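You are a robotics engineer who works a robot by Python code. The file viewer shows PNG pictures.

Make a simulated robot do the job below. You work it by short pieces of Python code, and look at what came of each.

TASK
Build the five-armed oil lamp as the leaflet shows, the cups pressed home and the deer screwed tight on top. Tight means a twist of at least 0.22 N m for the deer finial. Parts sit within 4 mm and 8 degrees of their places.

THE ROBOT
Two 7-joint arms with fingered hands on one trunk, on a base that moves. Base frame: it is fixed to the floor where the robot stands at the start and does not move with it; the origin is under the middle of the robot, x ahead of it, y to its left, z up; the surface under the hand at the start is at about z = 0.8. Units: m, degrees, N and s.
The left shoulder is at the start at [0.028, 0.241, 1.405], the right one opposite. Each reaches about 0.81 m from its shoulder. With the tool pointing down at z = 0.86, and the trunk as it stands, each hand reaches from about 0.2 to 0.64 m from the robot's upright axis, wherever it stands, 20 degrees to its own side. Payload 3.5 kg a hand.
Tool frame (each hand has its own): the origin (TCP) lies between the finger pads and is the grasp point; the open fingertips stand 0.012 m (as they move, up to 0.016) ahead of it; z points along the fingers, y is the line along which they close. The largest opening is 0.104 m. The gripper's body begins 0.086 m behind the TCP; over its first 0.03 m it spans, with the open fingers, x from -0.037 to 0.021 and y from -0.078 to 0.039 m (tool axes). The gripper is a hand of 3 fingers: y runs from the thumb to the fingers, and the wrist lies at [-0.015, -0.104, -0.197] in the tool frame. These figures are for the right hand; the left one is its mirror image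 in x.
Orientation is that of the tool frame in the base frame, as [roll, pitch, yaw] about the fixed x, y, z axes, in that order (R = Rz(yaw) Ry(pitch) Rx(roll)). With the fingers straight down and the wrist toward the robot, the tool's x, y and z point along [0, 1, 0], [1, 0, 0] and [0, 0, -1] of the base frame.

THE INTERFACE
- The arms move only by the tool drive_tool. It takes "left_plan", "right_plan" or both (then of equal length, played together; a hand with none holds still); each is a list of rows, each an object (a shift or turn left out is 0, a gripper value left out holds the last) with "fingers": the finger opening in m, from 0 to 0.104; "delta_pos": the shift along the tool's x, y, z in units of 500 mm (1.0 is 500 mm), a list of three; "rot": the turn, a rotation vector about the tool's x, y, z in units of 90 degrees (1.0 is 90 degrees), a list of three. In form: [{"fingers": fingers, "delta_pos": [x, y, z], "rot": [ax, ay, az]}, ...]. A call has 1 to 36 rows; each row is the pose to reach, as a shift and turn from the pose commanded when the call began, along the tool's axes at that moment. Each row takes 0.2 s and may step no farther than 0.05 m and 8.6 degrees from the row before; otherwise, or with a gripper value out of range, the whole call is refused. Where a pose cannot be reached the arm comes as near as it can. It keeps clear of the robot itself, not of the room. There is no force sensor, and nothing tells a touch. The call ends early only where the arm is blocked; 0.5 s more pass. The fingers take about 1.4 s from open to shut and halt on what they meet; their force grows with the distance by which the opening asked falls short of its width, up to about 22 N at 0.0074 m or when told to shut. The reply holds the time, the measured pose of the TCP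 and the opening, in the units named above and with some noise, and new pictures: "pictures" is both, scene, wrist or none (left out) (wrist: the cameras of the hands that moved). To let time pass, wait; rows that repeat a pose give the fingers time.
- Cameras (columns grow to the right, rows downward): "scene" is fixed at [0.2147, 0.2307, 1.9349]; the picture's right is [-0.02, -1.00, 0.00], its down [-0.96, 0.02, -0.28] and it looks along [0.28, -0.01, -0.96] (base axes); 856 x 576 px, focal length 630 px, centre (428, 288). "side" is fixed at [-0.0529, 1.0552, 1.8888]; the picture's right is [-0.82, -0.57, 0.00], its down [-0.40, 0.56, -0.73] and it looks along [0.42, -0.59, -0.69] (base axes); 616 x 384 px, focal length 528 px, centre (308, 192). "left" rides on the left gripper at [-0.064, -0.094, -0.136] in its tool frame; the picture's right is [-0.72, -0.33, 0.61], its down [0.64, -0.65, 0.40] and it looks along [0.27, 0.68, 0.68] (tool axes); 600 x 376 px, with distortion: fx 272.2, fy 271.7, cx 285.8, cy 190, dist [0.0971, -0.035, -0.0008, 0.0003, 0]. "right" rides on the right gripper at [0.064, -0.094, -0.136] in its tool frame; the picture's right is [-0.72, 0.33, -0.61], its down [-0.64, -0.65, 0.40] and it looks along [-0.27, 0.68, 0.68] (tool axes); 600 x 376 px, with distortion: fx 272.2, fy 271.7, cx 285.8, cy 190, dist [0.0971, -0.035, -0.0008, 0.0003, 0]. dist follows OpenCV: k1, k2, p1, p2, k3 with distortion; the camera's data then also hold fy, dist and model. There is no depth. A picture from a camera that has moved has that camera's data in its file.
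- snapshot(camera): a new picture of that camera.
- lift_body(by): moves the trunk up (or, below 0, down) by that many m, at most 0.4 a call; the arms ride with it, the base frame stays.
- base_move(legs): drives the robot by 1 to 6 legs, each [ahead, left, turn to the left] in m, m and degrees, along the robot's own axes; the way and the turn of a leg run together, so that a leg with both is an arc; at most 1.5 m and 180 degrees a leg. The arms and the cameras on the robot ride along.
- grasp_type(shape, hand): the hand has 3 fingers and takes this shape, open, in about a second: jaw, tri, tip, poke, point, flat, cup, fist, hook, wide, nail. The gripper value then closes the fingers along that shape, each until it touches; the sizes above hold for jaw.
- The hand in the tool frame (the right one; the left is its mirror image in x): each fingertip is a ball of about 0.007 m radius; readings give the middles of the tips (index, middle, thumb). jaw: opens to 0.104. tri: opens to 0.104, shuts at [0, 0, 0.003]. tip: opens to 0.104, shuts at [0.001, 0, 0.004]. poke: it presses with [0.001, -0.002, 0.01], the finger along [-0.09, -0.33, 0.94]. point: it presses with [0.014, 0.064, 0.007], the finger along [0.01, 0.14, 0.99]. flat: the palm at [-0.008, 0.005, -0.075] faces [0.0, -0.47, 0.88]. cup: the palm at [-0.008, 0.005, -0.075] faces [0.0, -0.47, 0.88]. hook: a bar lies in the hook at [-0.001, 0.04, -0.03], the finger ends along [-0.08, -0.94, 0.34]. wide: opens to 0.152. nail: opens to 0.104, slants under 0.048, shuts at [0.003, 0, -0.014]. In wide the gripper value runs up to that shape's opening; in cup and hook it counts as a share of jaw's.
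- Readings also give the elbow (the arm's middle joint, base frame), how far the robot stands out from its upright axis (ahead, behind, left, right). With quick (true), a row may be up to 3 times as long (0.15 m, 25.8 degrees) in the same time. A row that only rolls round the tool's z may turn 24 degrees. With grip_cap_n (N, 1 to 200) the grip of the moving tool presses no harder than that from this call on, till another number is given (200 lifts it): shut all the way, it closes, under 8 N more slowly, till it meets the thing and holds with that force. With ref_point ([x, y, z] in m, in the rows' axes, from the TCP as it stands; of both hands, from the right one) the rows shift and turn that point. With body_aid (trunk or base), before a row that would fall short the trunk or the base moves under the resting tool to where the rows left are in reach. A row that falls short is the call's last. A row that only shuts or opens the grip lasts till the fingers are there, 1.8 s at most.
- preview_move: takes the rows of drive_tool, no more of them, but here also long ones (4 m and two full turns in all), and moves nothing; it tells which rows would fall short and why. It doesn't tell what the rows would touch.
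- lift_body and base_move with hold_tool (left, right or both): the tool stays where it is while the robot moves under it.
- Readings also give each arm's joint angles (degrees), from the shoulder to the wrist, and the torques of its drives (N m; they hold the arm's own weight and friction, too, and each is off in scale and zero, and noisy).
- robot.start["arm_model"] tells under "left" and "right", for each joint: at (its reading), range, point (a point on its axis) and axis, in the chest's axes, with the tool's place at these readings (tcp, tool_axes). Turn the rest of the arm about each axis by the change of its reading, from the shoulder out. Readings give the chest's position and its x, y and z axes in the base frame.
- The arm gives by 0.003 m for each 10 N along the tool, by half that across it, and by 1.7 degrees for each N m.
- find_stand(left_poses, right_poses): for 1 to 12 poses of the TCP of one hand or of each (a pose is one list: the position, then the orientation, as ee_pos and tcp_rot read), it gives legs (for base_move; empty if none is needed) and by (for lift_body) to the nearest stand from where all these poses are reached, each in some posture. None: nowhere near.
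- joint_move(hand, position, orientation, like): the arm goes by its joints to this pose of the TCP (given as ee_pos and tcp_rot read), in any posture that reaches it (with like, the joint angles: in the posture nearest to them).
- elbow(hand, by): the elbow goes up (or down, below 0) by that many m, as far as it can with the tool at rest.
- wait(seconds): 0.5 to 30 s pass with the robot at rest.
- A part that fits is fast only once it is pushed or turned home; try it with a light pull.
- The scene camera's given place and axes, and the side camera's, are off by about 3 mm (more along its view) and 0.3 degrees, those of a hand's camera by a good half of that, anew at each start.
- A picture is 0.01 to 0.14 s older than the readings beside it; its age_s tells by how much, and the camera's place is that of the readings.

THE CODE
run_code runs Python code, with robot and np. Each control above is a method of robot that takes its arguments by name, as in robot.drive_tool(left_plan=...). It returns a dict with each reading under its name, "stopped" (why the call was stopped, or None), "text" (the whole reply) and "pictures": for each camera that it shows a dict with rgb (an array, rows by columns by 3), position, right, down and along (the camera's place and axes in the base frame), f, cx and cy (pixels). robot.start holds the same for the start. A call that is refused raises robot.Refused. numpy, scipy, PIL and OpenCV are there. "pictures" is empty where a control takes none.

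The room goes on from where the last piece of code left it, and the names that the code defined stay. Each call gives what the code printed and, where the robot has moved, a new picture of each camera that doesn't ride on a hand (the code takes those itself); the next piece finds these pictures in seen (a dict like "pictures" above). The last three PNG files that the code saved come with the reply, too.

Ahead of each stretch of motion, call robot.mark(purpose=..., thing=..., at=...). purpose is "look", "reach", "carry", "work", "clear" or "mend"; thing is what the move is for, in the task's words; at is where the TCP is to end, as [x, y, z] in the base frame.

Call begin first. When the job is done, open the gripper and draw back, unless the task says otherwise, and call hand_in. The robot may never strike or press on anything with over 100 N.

Request:
begin()

```text
The code runs in /workdir/runs/start0.
time: 0.0
left_ee_pos: [0.4388, 0.2332, 1.117]
left_tcp_rot: [179.9, 0.0, 90.0]
left_width: 0.1039
left_shape: jaw
left_fingertips: [[-0.0063, 0.0579, 0.0031], [0.0118, 0.0585, 0.004], [-0.0004, -0.0586, 0.0019]]
left_joint angles: [17.1, 16.3, -8.7, 125.2, 12.0, -101.0, 16.6]
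left_joint torques: [8.25, 1.92, 1.5, 3.97, -0.13, 0.5, -0.02]
left_elbow: [0.1342, 0.3205, 1.1342]
right_ee_pos: [0.3834, -0.1423, 1.1476]
right_tcp_rot: [-180.0, 0.1, 90.0]
right_width: 0.1034
right_shape: jaw
right_fingertips: [[0.0055, 0.058, 0.0032], [-0.0116, 0.0594, 0.0041], [0.0002, -0.0593, 0.002]]
right_joint angles: [14.3, -5.1, -17.2, 136.1, -12.5, -113.8, 8.8]
right_joint torques: [7.04, -2.82, 0.14, 4.12, 0.08, 0.67, 0.18]
right_elbow: [0.1229, -0.2068, 1.1207]
trunk travel left (down, up): [-0.499, 0.255]
robot x, y, heading: [0.0049, -0.0002, 0.1]
stands out: [0.515, 0.24, 0.381, 0.298]
chest position: [0.0079, -0.0011, 1.4052]
chest axes: [[0.9997, 0.0, -0.0229], [0.0, 1.0, 0.0], [0.0229, 0.0, 0.9997]]
at 0 s; pictures: scene, side
```

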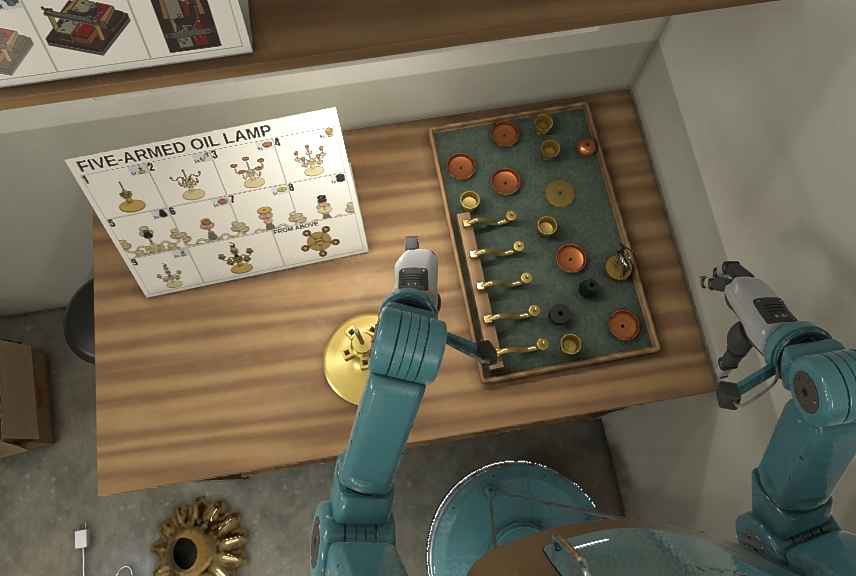

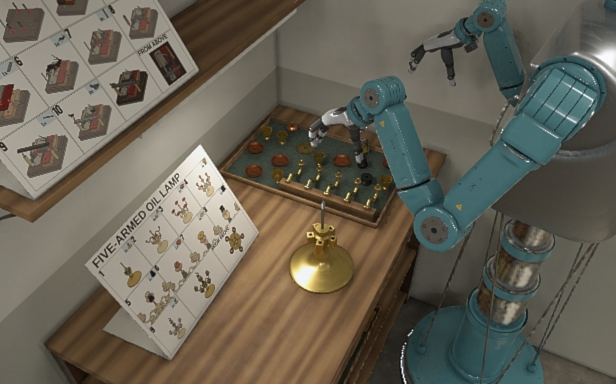

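```python
from PIL import Image
import cv2, os
print(os.getcwd())
print(robot.start.keys())
print(robot.start['arm_model'])
def save(rgb,name,box=None,s=1):
    im=Image.fromarray(np.asarray(rgb).astype(np.uint8))
    if box: im=im.crop(box)
    if s!=1: im=im.resize((int(im.width*s),int(im.height*s)),Image.LANCZOS)
    im.save(name)
sc=robot.start['pictures']['scene']
print({k:v for k,v in sc.items() if k!='rgb'})
save(sc['rgb'],'a.png',(60,100,380,305),4)
L=robot.snapshot(camera='left'); R=robot.snapshot(camera='right')
print(L['text'])
save(L['pictures']['left']['rgb'],'l.png',s=2);save(R['pictures']['right']['rgb'],'r.png',s=2)
```

```text
/workdir/runs/start0
dict_keys(['stopped', 'text', 'time', 'left_ee_pos', 'left_tcp_rot', 'left_width', 'left_shape', 'left_fingertips', 'left_joint angles', 'left_joint torques', 'left_elbow', 'right_ee_pos', 'right_tcp_rot', 'right_width', 'right_shape', 'right_fingertips', 'right_joint angles', 'right_joint torques', 'right_elbow', 'trunk travel left (down, up)', 'robot x, y, heading', 'stands out', 'chest position', 'chest axes', 'pictures', 'arm_model'])
{'left': {'at': [17.13, 16.29, -8.75, 125.15, 11.97, -101.0, 16.63], 'range': [[-66.0, 170.0], [-23.0, 147.0], [-147.0, 147.0], [2.0, 144.0], [-164.0, 164.0], [-115.0, 115.0], [-172.0, 172.0]], 'point': [[0.02, 0.1735, 0.0], [0.02, 0.2405, 0.0], [0.0456, 0.2659, -0.083], [0.1328, 0.3209, -0.2695], [0.2104, 0.3001, -0.2216], [0.3278, 0.2469, -0.0829], [0.3619, 0.2469, -0.126]], 'axis': [[0.0, -1.0, 0.0], [0.9556, 0.0, 0.2945], [-0.2827, -0.2806, 0.9173], [-0.0637, -0.9487, -0.3098], [-0.6198, 0.2809, -0.7328], [-0.2246, -0.9582, -0.1774], [-0.6199, 0.0, 0.7847]], 'slides': [False, False, False, False, False, False, False], 'tcp': [0.4367, 0.2318, -0.2777], 'tool_axes': [[0.0,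 1.0, 0.0], [0.9997, 0.0, 0.0228], [0.0228, 0.0, -0.9997]]}, 'right': {'at': [14.32, -5.09, -17.25, 136.11, -12.49, -113.78, 8.85], 'range': [[-66.0, 170.0], [-23.0, 147.0], [-147.0, 147.0], [2.0, 144.0], [-164.0, 164.0], [-115.0, 115.0], [-172.0, 172.0]], 'point': [[0.02, -0.1735, 0.0], [0.02, -0.2405, 0.0], [0.0423, -0.2325, -0.0873], [0.1207, -0.2053, -0.2836], [0.1856, -0.1849, -0.2192], [0.2726, -0.1582, -0.0532], [0.3066, -0.1582, -0.0964]], 'axis': [[0.0, -1.0, 0.0], [-0.9689, 0.0, -0.2474], [0.2464, 0.0887, -0.9651], [0.3082, -0.9513, -0.0088], [0.4594, 0.1408, 0.877], [0.1207, -0.9881, 0.0954], [0.6199, 0.0, -0.7846]], 'slides': [False, False, False, False, False, False, False], 'tcp': [0.3815, -0.1431, -0.248], 'tool_axes': [[0.0, 1.0, 0.0], [0.9997, 0.0, 0.0229], [0.0229, 0.0, -0.9997]]}}
{'position': array([0.2147, 0.2307, 1.9349]), 'right': array([-0.0183, -0.9998,  0.    ]), 'down': array([-0.9602,  0.0175, -0.2789]), 'along': array([ 0.2788, -0.0051, -0.9603]), 'f': 630.2, 'cx': 428.0, 'cy': 288.0, 'age_s': 0.069}
taken
at 0 s; pictures: a.png, l.png, r.png
```

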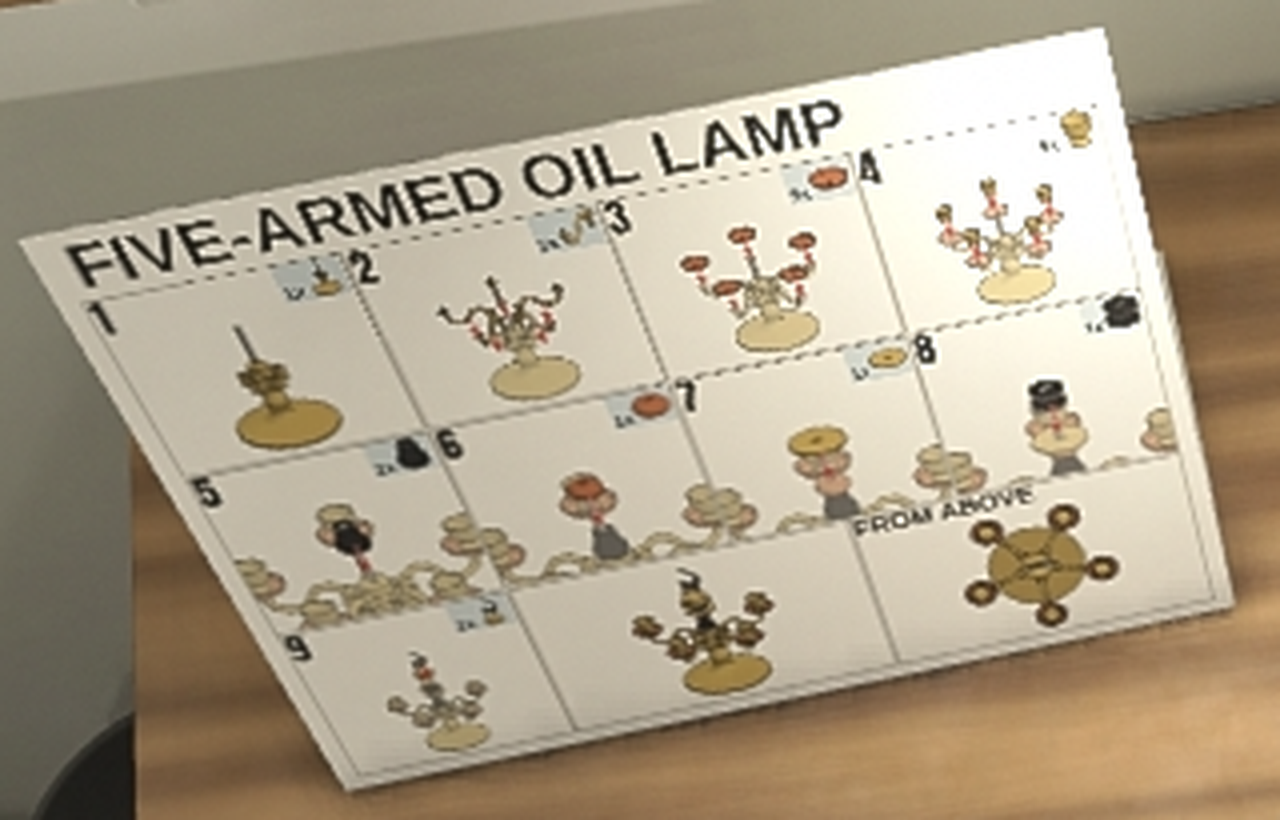

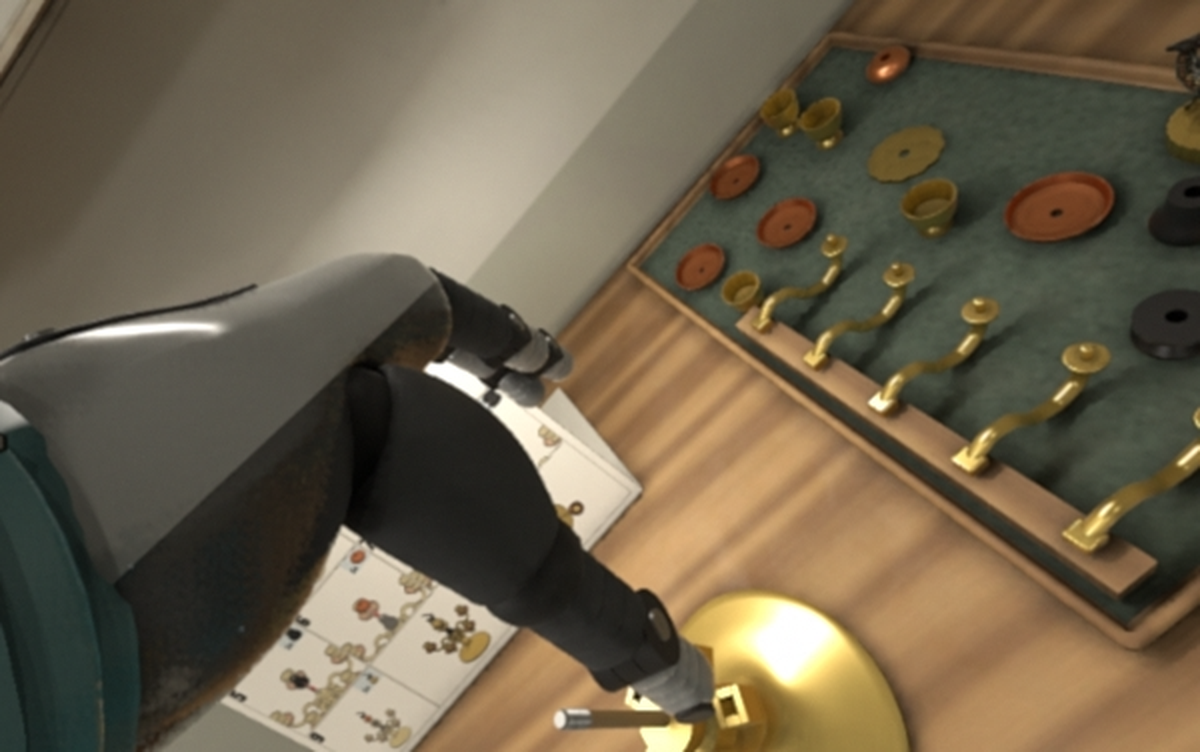

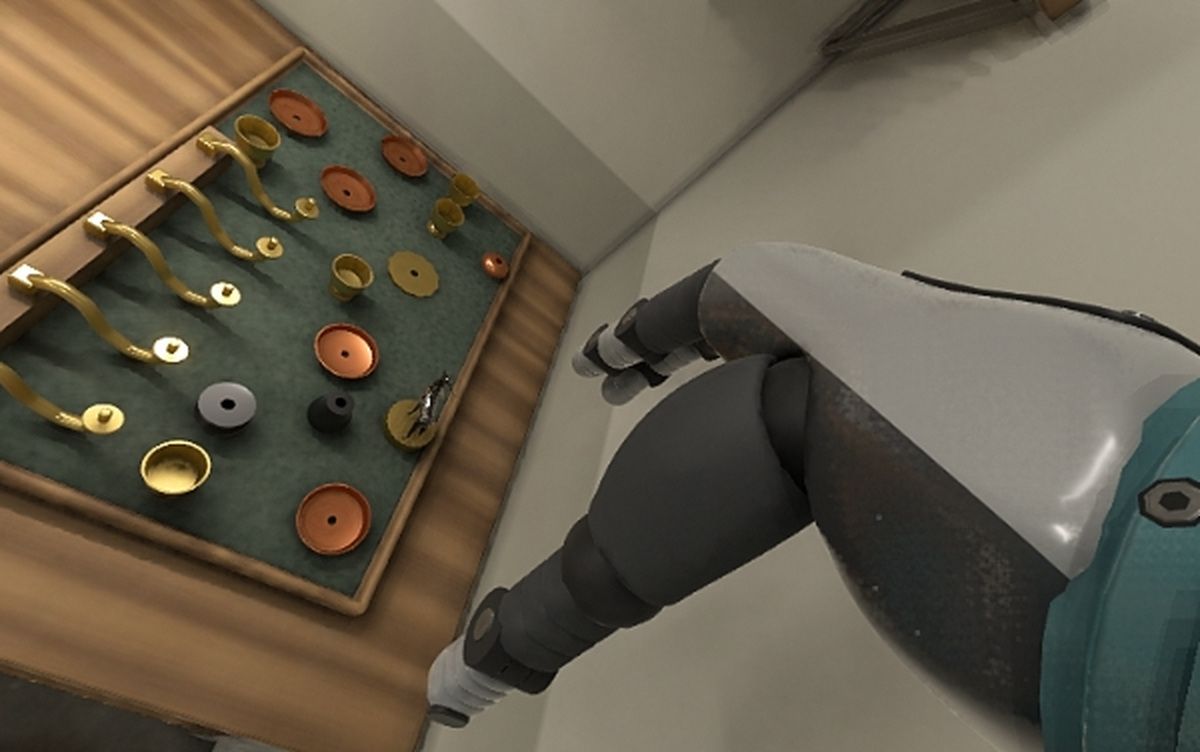

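```python
def snap(cam,n=1):
    ps=[robot.snapshot(camera=cam)['pictures'][cam] for i in range(n)]
    p=dict(ps[-1]); p['rgb']=np.mean([np.asarray(q['rgb'],float) for q in ps],0).round().astype(np.uint8)
    for k in ['position','right','down','along']:
        p[k]=np.mean([np.asarray(q[k],float) for q in ps],0)
    return p
S0=snap('scene',8); D0=snap('side',8); L0=snap('left',8); R0=snap('right',8)
for p in (S0,D0,L0,R0): print({k:v for k,v in p.items() if k!='rgb'})
save(S0['rgb'],'a.png',(420,90,680,390),4)
save(D0['rgb'],'b.png',(210,100,460,310),5)
save(D0['rgb'],'c.png',(80,140,270,365),5)
```

```text
{'position': array([0.2147, 0.2307, 1.9349]), 'right': array([-0.0183, -0.9998,  0.    ]), 'down': array([-0.9602,  0.0175, -0.2789]), 'along': array([ 0.2788, -0.0051, -0.9603]), 'f': 630.2, 'cx': 428.0, 'cy': 288.0, 'age_s': 0.069}
{'position': array([-0.0529,  1.0552,  1.8888]), 'right': array([-0.8182, -0.5749,  0.    ]), 'down': array([-0.395 ,  0.5622, -0.7266]), 'along': array([ 0.4177, -0.5945, -0.6871]), 'f': 527.5, 'cx': 308.0, 'cy': 192.0, 'age_s': 0.048}
{'position': array([0.3455, 0.1686, 1.2533]), 'right': array([-0.3275, -0.7197, -0.6122]), 'down': array([-0.6527,  0.6408, -0.4042]), 'along': array([ 0.6831,  0.2672, -0.6796]), 'f': 272.2, 'cx': 285.8, 'cy': 190.0, 'fy': 271.7, 'dist': array([ 0.0971, -0.035 , -0.0008,  0.0003,  0.    ]), 'model': 'radial', 'age_s': 0.025}
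{'position': array([ 0.2895, -0.0814,  1.2847]), 'right': array([ 0.3241, -0.7199,  0.6138]), 'down': array([-0.653 , -0.6396, -0.4054]), 'along': array([ 0.6844, -0.2694, -0.6774]), 'f': 272.2, 'cx': 285.8, 'cy': 190.0, 'fy': 271.7, 'dist': array([ 0.0971, -0.035 , -0.0008,  0.0003,  0.    ]), 'model': 'radial', 'age_s': 0.042}
at 0 s; pictures: a.png, b.png, c.png
```

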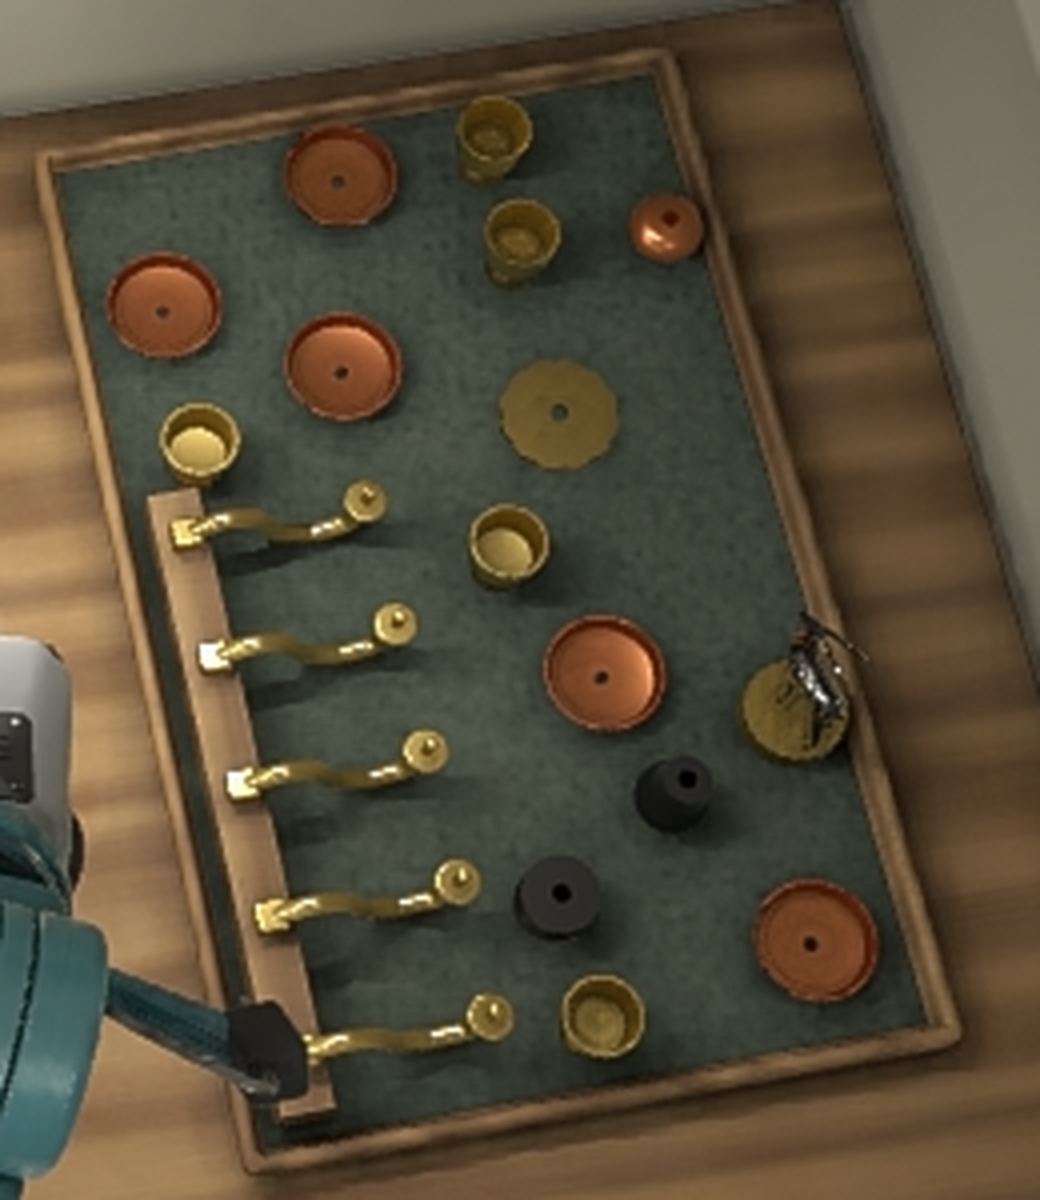

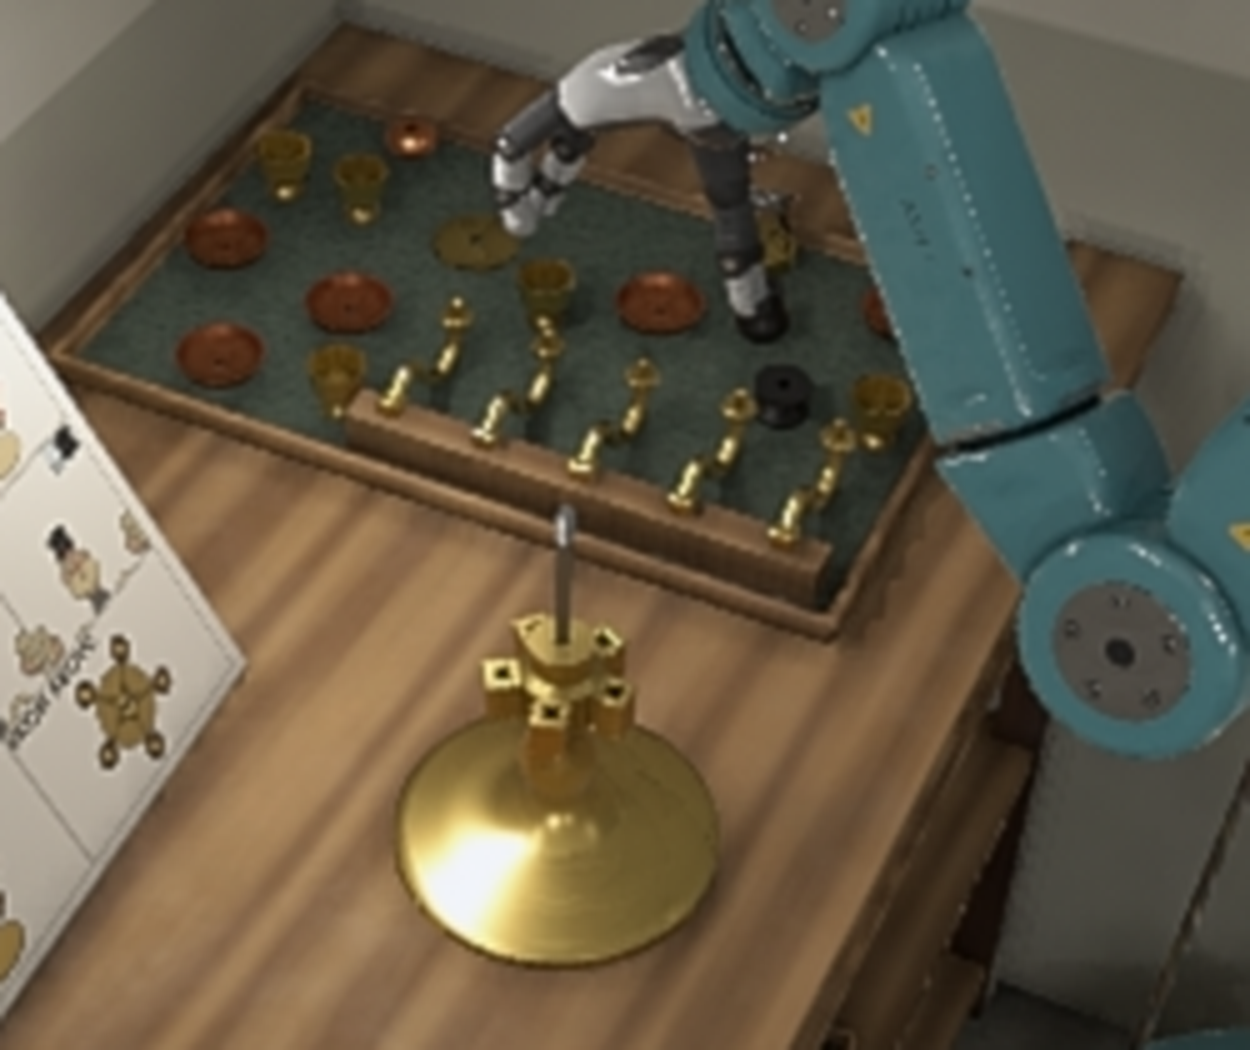

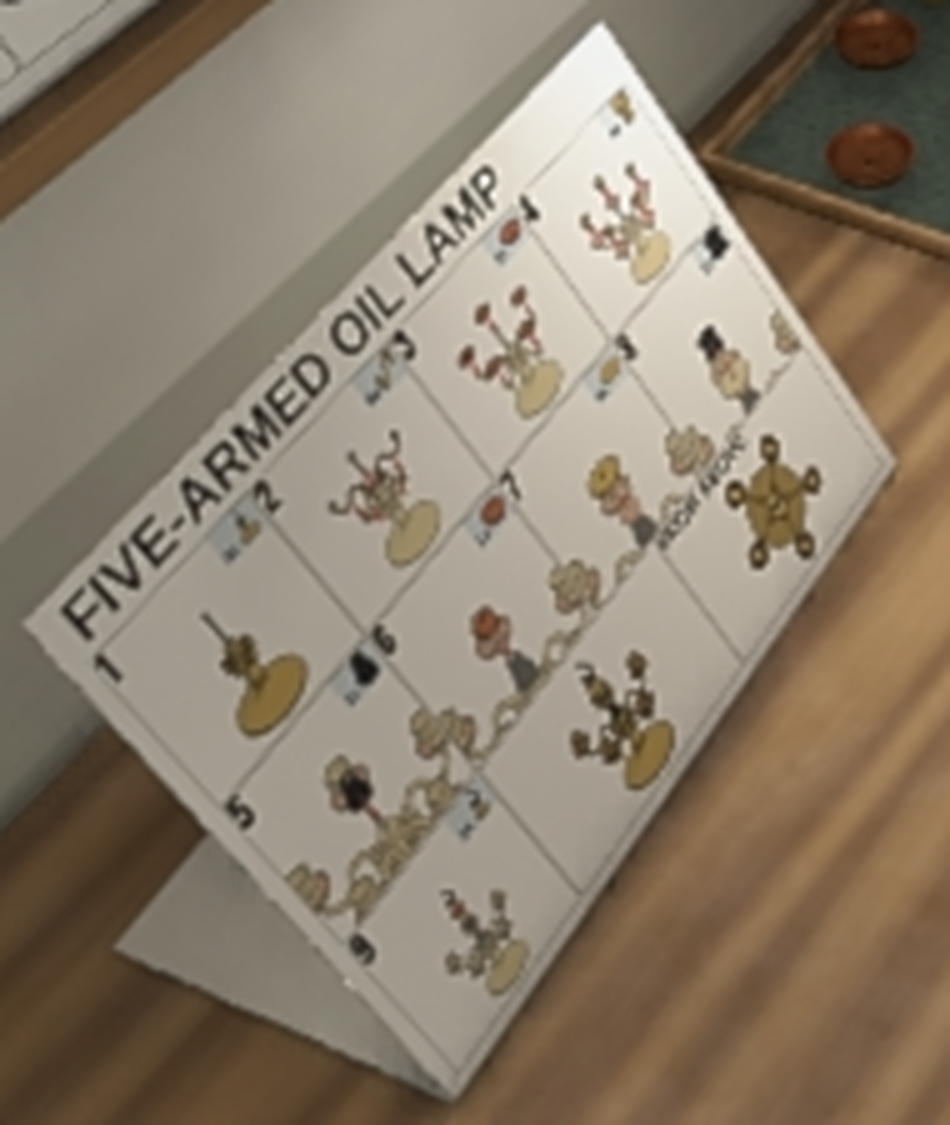

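```python
src=np.float32([[60+20/4,100+241/4],[60+1104/4,100+28/4],[60+1234/4,100+606/4],[60+348/4,100+792/4]])-0.5
dst=np.float32([[0,0],[1500,0],[1500,1050],[0,1050]])
H=cv2.getPerspectiveTransform(src,dst)
save(cv2.warpPerspective(S0['rgb'],H,(1500,1050),flags=cv2.INTER_CUBIC),'a.png')
save(R0['rgb'],'b.png',(0,15,280,315),4)
save(L0['rgb'],'c.png',(270,0,600,376),3.5)
```

```text
at 0 s; pictures: a.png, b.png, c.png
```

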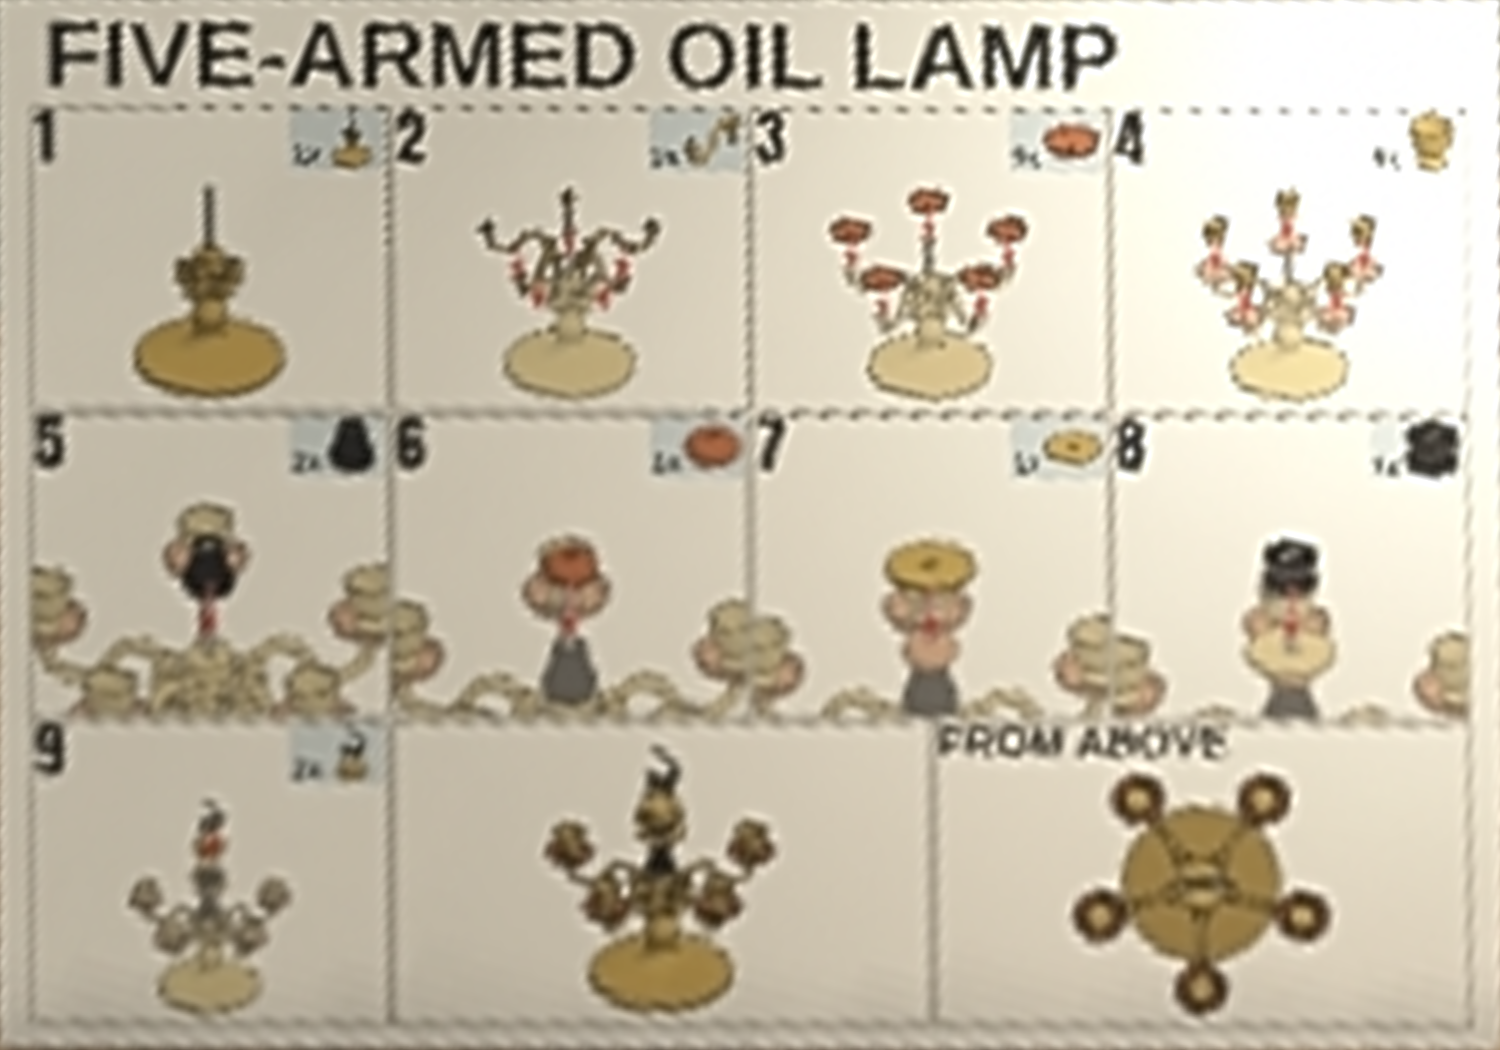

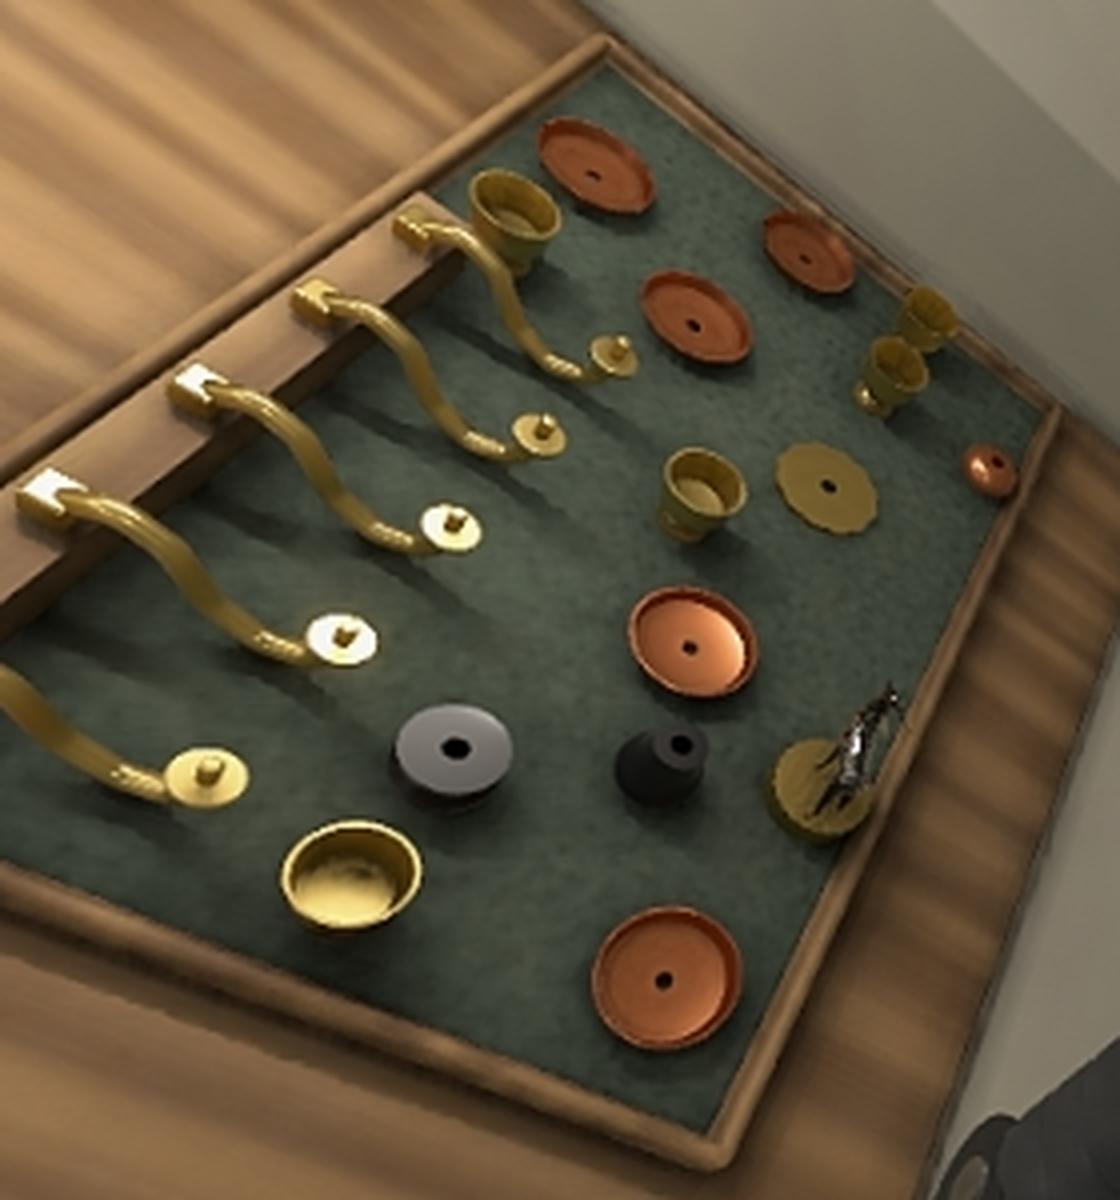

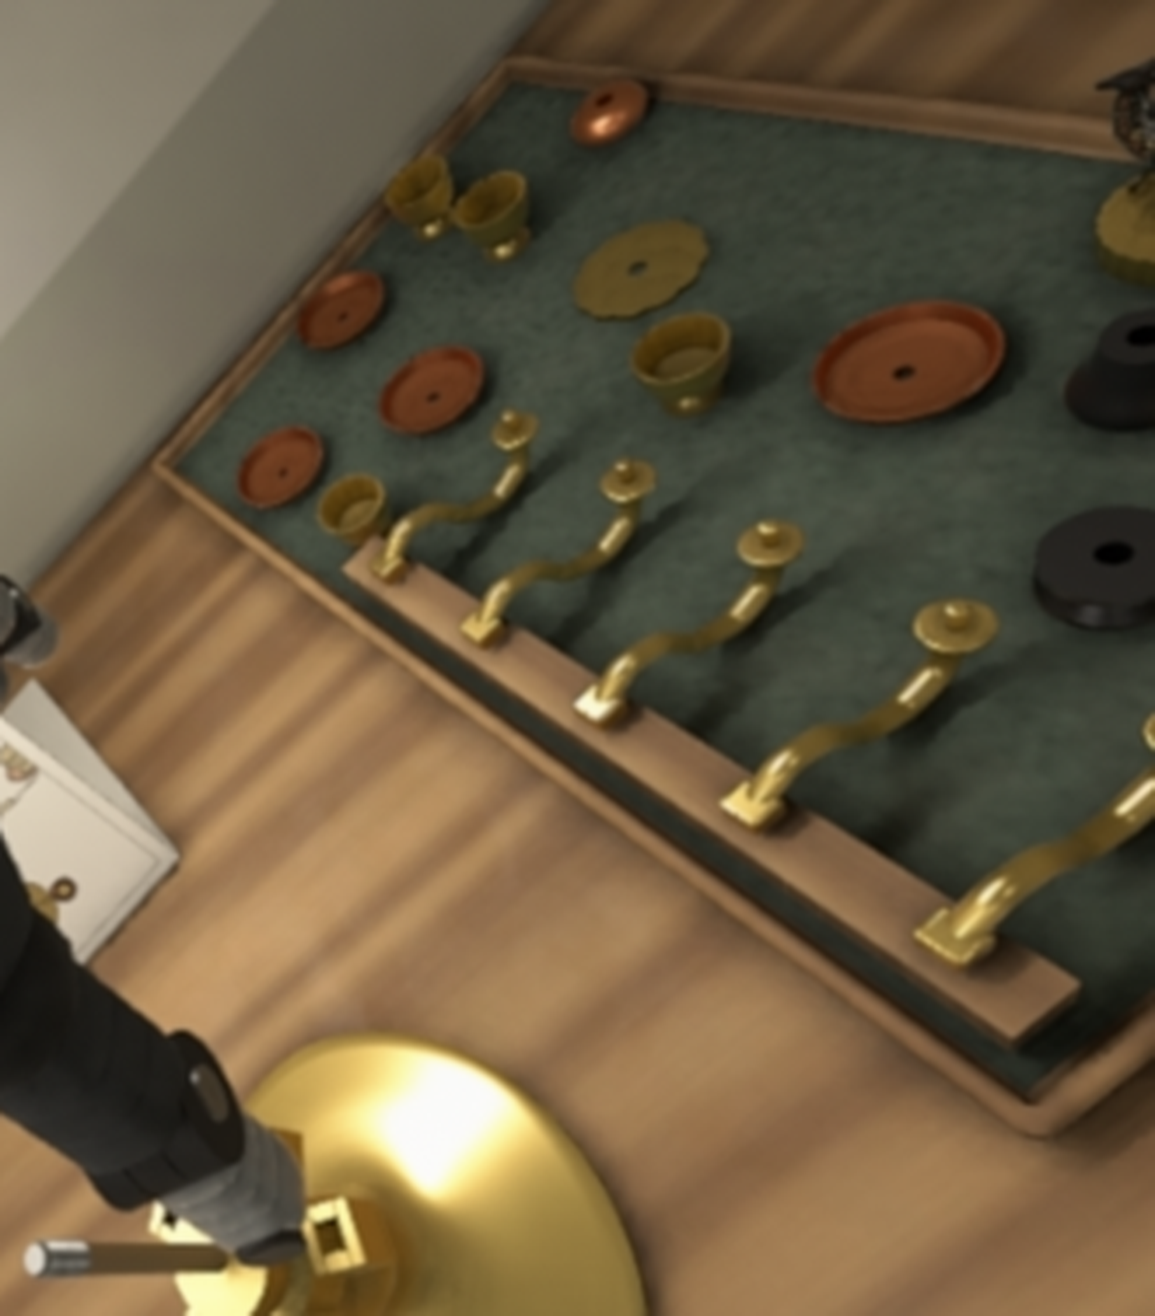

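```python
from scipy.spatial.transform import Rotation as Rot
from scipy.optimize import least_squares
np.set_printoptions(precision=4,suppress=True,linewidth=150)
def camR(p):
    M=np.array([p['right'],p['down'],p['along']],float).T
    U,_,Vt=np.linalg.svd(M); return U@Vt
def proj(p,X):
    X=np.atleast_2d(np.asarray(X,float)); c=(X-p['position'])@camR(p)
    x=c[:,0]/c[:,2]; y=c[:,1]/c[:,2]
    if 'dist' in p:
        k1,k2,p1,p2,k3=p['dist']; r2=x*x+y*y; d=1+k1*r2+k2*r2*r2+k3*r2**3
        x,y=x*d+2*p1*x*y+p2*(r2+2*x*x), y*d+p1*(r2+2*y*y)+2*p2*x*y
    return np.stack([p['cx']+p['f']*x,p['cy']+p.get('fy',p['f'])*y],1)
def ray(p,uv):
    x=(uv[0]-p['cx'])/p['f']; y=(uv[1]-p['cy'])/p.get('fy',p['f'])
    if 'dist' in p:
        k1,k2,p1,p2,k3=p['dist']; x0,y0=x,y
        for i in range(30):
            r2=x*x+y*y; d=1+k1*r2+k2*r2*r2+k3*r2**3
            x,y=(x0-2*p1*x*y-p2*(r2+2*x*x))/d,(y0-p1*(r2+2*y*y)-2*p2*x*y)/d
    v=camR(p)@np.array([x,y,1]); return v/np.linalg.norm(v)
def onz(p,uv,z):
    v=ray(p,uv); return p['position']+v*(z-p['position'][2])/v[2]
def tri(obs):
    A=np.zeros((3,3)); b=np.zeros(3)
    for p,uv in obs:
        v=ray(p,uv); M=np.eye(3)-np.outer(v,v); A+=M; b+=M@p['position']
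    X=np.linalg.solve(A,b)
    r=least_squares(lambda X:np.concatenate([proj(p,X)[0]-uv for p,uv in obs]),X)
    return r.x,r.fun
def cv(d,o,s): return {k:np.array(o)+np.array(v)/s for k,v in d.items()}
oS=cv(dict(d1=(162,312),d2=(338,182),d3=(342,373),d4=(601,677),d5=(811,944),disc=(560,412),ball=(670,217),vase=(686,778),spool=(562,893),c1=(200,439),c2=(495,130),c3=(523,233),c4=(509,541),c5=(603,1014),f1=(366,501),f2=(395,624),f3=(425,751),f4=(457,882),f5=(490,1016),b1=(184,531),b2=(213,655),b3=(241,783),b4=(270,914)),(420,90),4)
oR=cv(dict(d1=(593,176),d2=(805,259),d3=(693,325),d4=(690,648),d5=(664,981),disc=(829,487),ball=(997,462),vase=(680,744),spool=(456,748),c1=(515,204),c2=(932,311),c3=(897,365),c4=(705,482),c5=(352,874),f1=(614,357),f2=(540,435),f3=(451,528),f4=(342,640),f5=(207,777),b1=(414,223),b2=(314,294),b3=(195,381),b4=(48,490)),(0,15),4)
oL=cv(dict(d1=(283,472),d2=(343,316),d3=(433,397),d4=(904,372),disc=(638,268),ball=(604,100),vase=(1141,336),spool=(1113,553),f1=(515,430),f2=(628,481),f3=(770,544),f4=(956,626),rod=(38,1258),c1=(352,503),c4=(682,347),b1=(387,567),b2=(482,627),b3=(600,703),b4=(753,803),b5=(955,936)),(270,0),3.5)
oD=cv(dict(d1=(221,362),d2=(227,245),d3=(350,308),d4=(660,309),disc=(477,239),spool=(783,384),rod=(566,511),c1=(338,364),c2=(284,147),c3=(361,172),c4=(547,277),c5=(881,394),f1=(457,316),f3=(642,375),f4=(739,405),f5=(838,437),b1=(393,402),b2=(487,432),b3=(584,464),b4=(683,497),b5=(784,533)),(210,100),5)
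views=[(S0,oS),(D0,oD),(L0,oL),(R0,oR)]
P={}
for k in sorted(set(oS)|set(oL)):
    ob=[(p,o[k]) for p,o in views if k in o]
    if len(ob)>1:
        X,r=tri(ob); P[k]=X; print(k,X,r.round(1))
save(S0['rgb'],'a.png',(310,300,400,415),10)
save(D0['rgb'],'b.png',(280,190,365,300),10)
save(L0['rgb'],'c.png',(260,285,470,376),6)
```

```text
b1 [0.6584 0.1468 0.8397] [ 2.6 -0.2 -0.8  1.6 -1.  -0.7 -1.3  0. ]
b2 [0.5961 0.1364 0.8422] [ 2.3 -0.2 -0.4  1.3 -1.1 -0.5 -1.   0.1]
b3 [0.5347 0.1263 0.8431] [ 2.3 -0.3 -0.3  1.1 -0.9 -0.3 -0.9  0.2]
b4 [0.4734 0.1163 0.8429] [ 2.1 -0.1 -0.1  1.1 -0.7 -0.3 -0.7  0.1]
b5 [0.411  0.107  0.8464] [ 0.4  0.1 -0.1 -0.1]
ball [ 0.8282 -0.1009  0.8194] [ 2.8 -0.  -1.1  0.4 -2.  -0.3]
c1 [0.706  0.1372 0.8393] [ 2.8 -0.6 -0.6  1.4 -1.  -0.4 -1.6  0. ]
c2 [ 0.8662 -0.0127  0.8416] [ 2.6 -0.6 -0.7  1.1 -2.2 -1.1]
c3 [ 0.8104 -0.0222  0.8396] [ 2.3 -0.3 -0.8  1.1 -1.6 -1. ]
c4 [ 0.6501 -0.0047  0.8395] [ 2.8  0.1 -0.5  0.9 -1.1 -0.3 -1.5 -0.1]
c5 [ 0.4264 -0.0287  0.8381] [ 1.8 -0.  -0.4  1.3 -0.5 -0.8]
d1 [0.7892 0.1501 0.8073] [ 3.  -0.9 -0.7  1.6 -0.6 -0.2 -1.9 -0.4]
d2 [0.8578 0.0598 0.8088] [ 3.  -0.6 -0.6  1.6 -0.8 -0.2 -2.1 -0.6]
d3 [0.7536 0.0641 0.8086] [ 2.6 -0.7 -0.5  1.7 -0.5 -0.5 -1.9 -0.4]
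d4 [ 0.5936 -0.0495  0.8074] [ 2.5 -0.  -0.5  1.5 -0.5 -0.6 -1.6 -0.5]
d5 [ 0.4695 -0.1385  0.786 ] [ 0.5 -0.9 -0.8  0.3]
disc [ 0.73   -0.041   0.8074] [ 2.6 -0.  -0.6  1.4 -0.8 -0.5 -1.8 -0.5]
f1 [0.6725 0.0613 0.8405] [ 2.5 -0.6 -0.6  1.5 -0.5 -0.5 -1.7 -0.2]
f2 [0.6131 0.0515 0.8365] [ 2.1 -0.9 -0.9  0.1 -1.5  0.6]
f3 [0.5499 0.0415 0.8399] [ 2.4 -0.7 -0.4  1.6 -0.5 -0.6 -1.5 -0.1]
f4 [0.4879 0.0313 0.8402] [ 2.3 -0.5 -0.2  1.7 -0.5 -0.8 -1.4 -0. ]
f5 [0.4272 0.0215 0.8405] [ 1.9 -0.7 -0.4  1.5 -0.7 -0.5]
rod [0.415  0.3266 1.0374] [ 0.4  0.3 -0.1 -0.1]
spool [ 0.4857 -0.0183  0.8237] [ 1.9 -0.3 -0.2  1.2 -0.4 -0.5 -1.2 -0.1]
vase [ 0.5349 -0.0767  0.8361] [ 2.3 -0.  -0.6  0.1 -1.3 -0.1]
at 0 s; pictures: a.png, b.png, c.png
```

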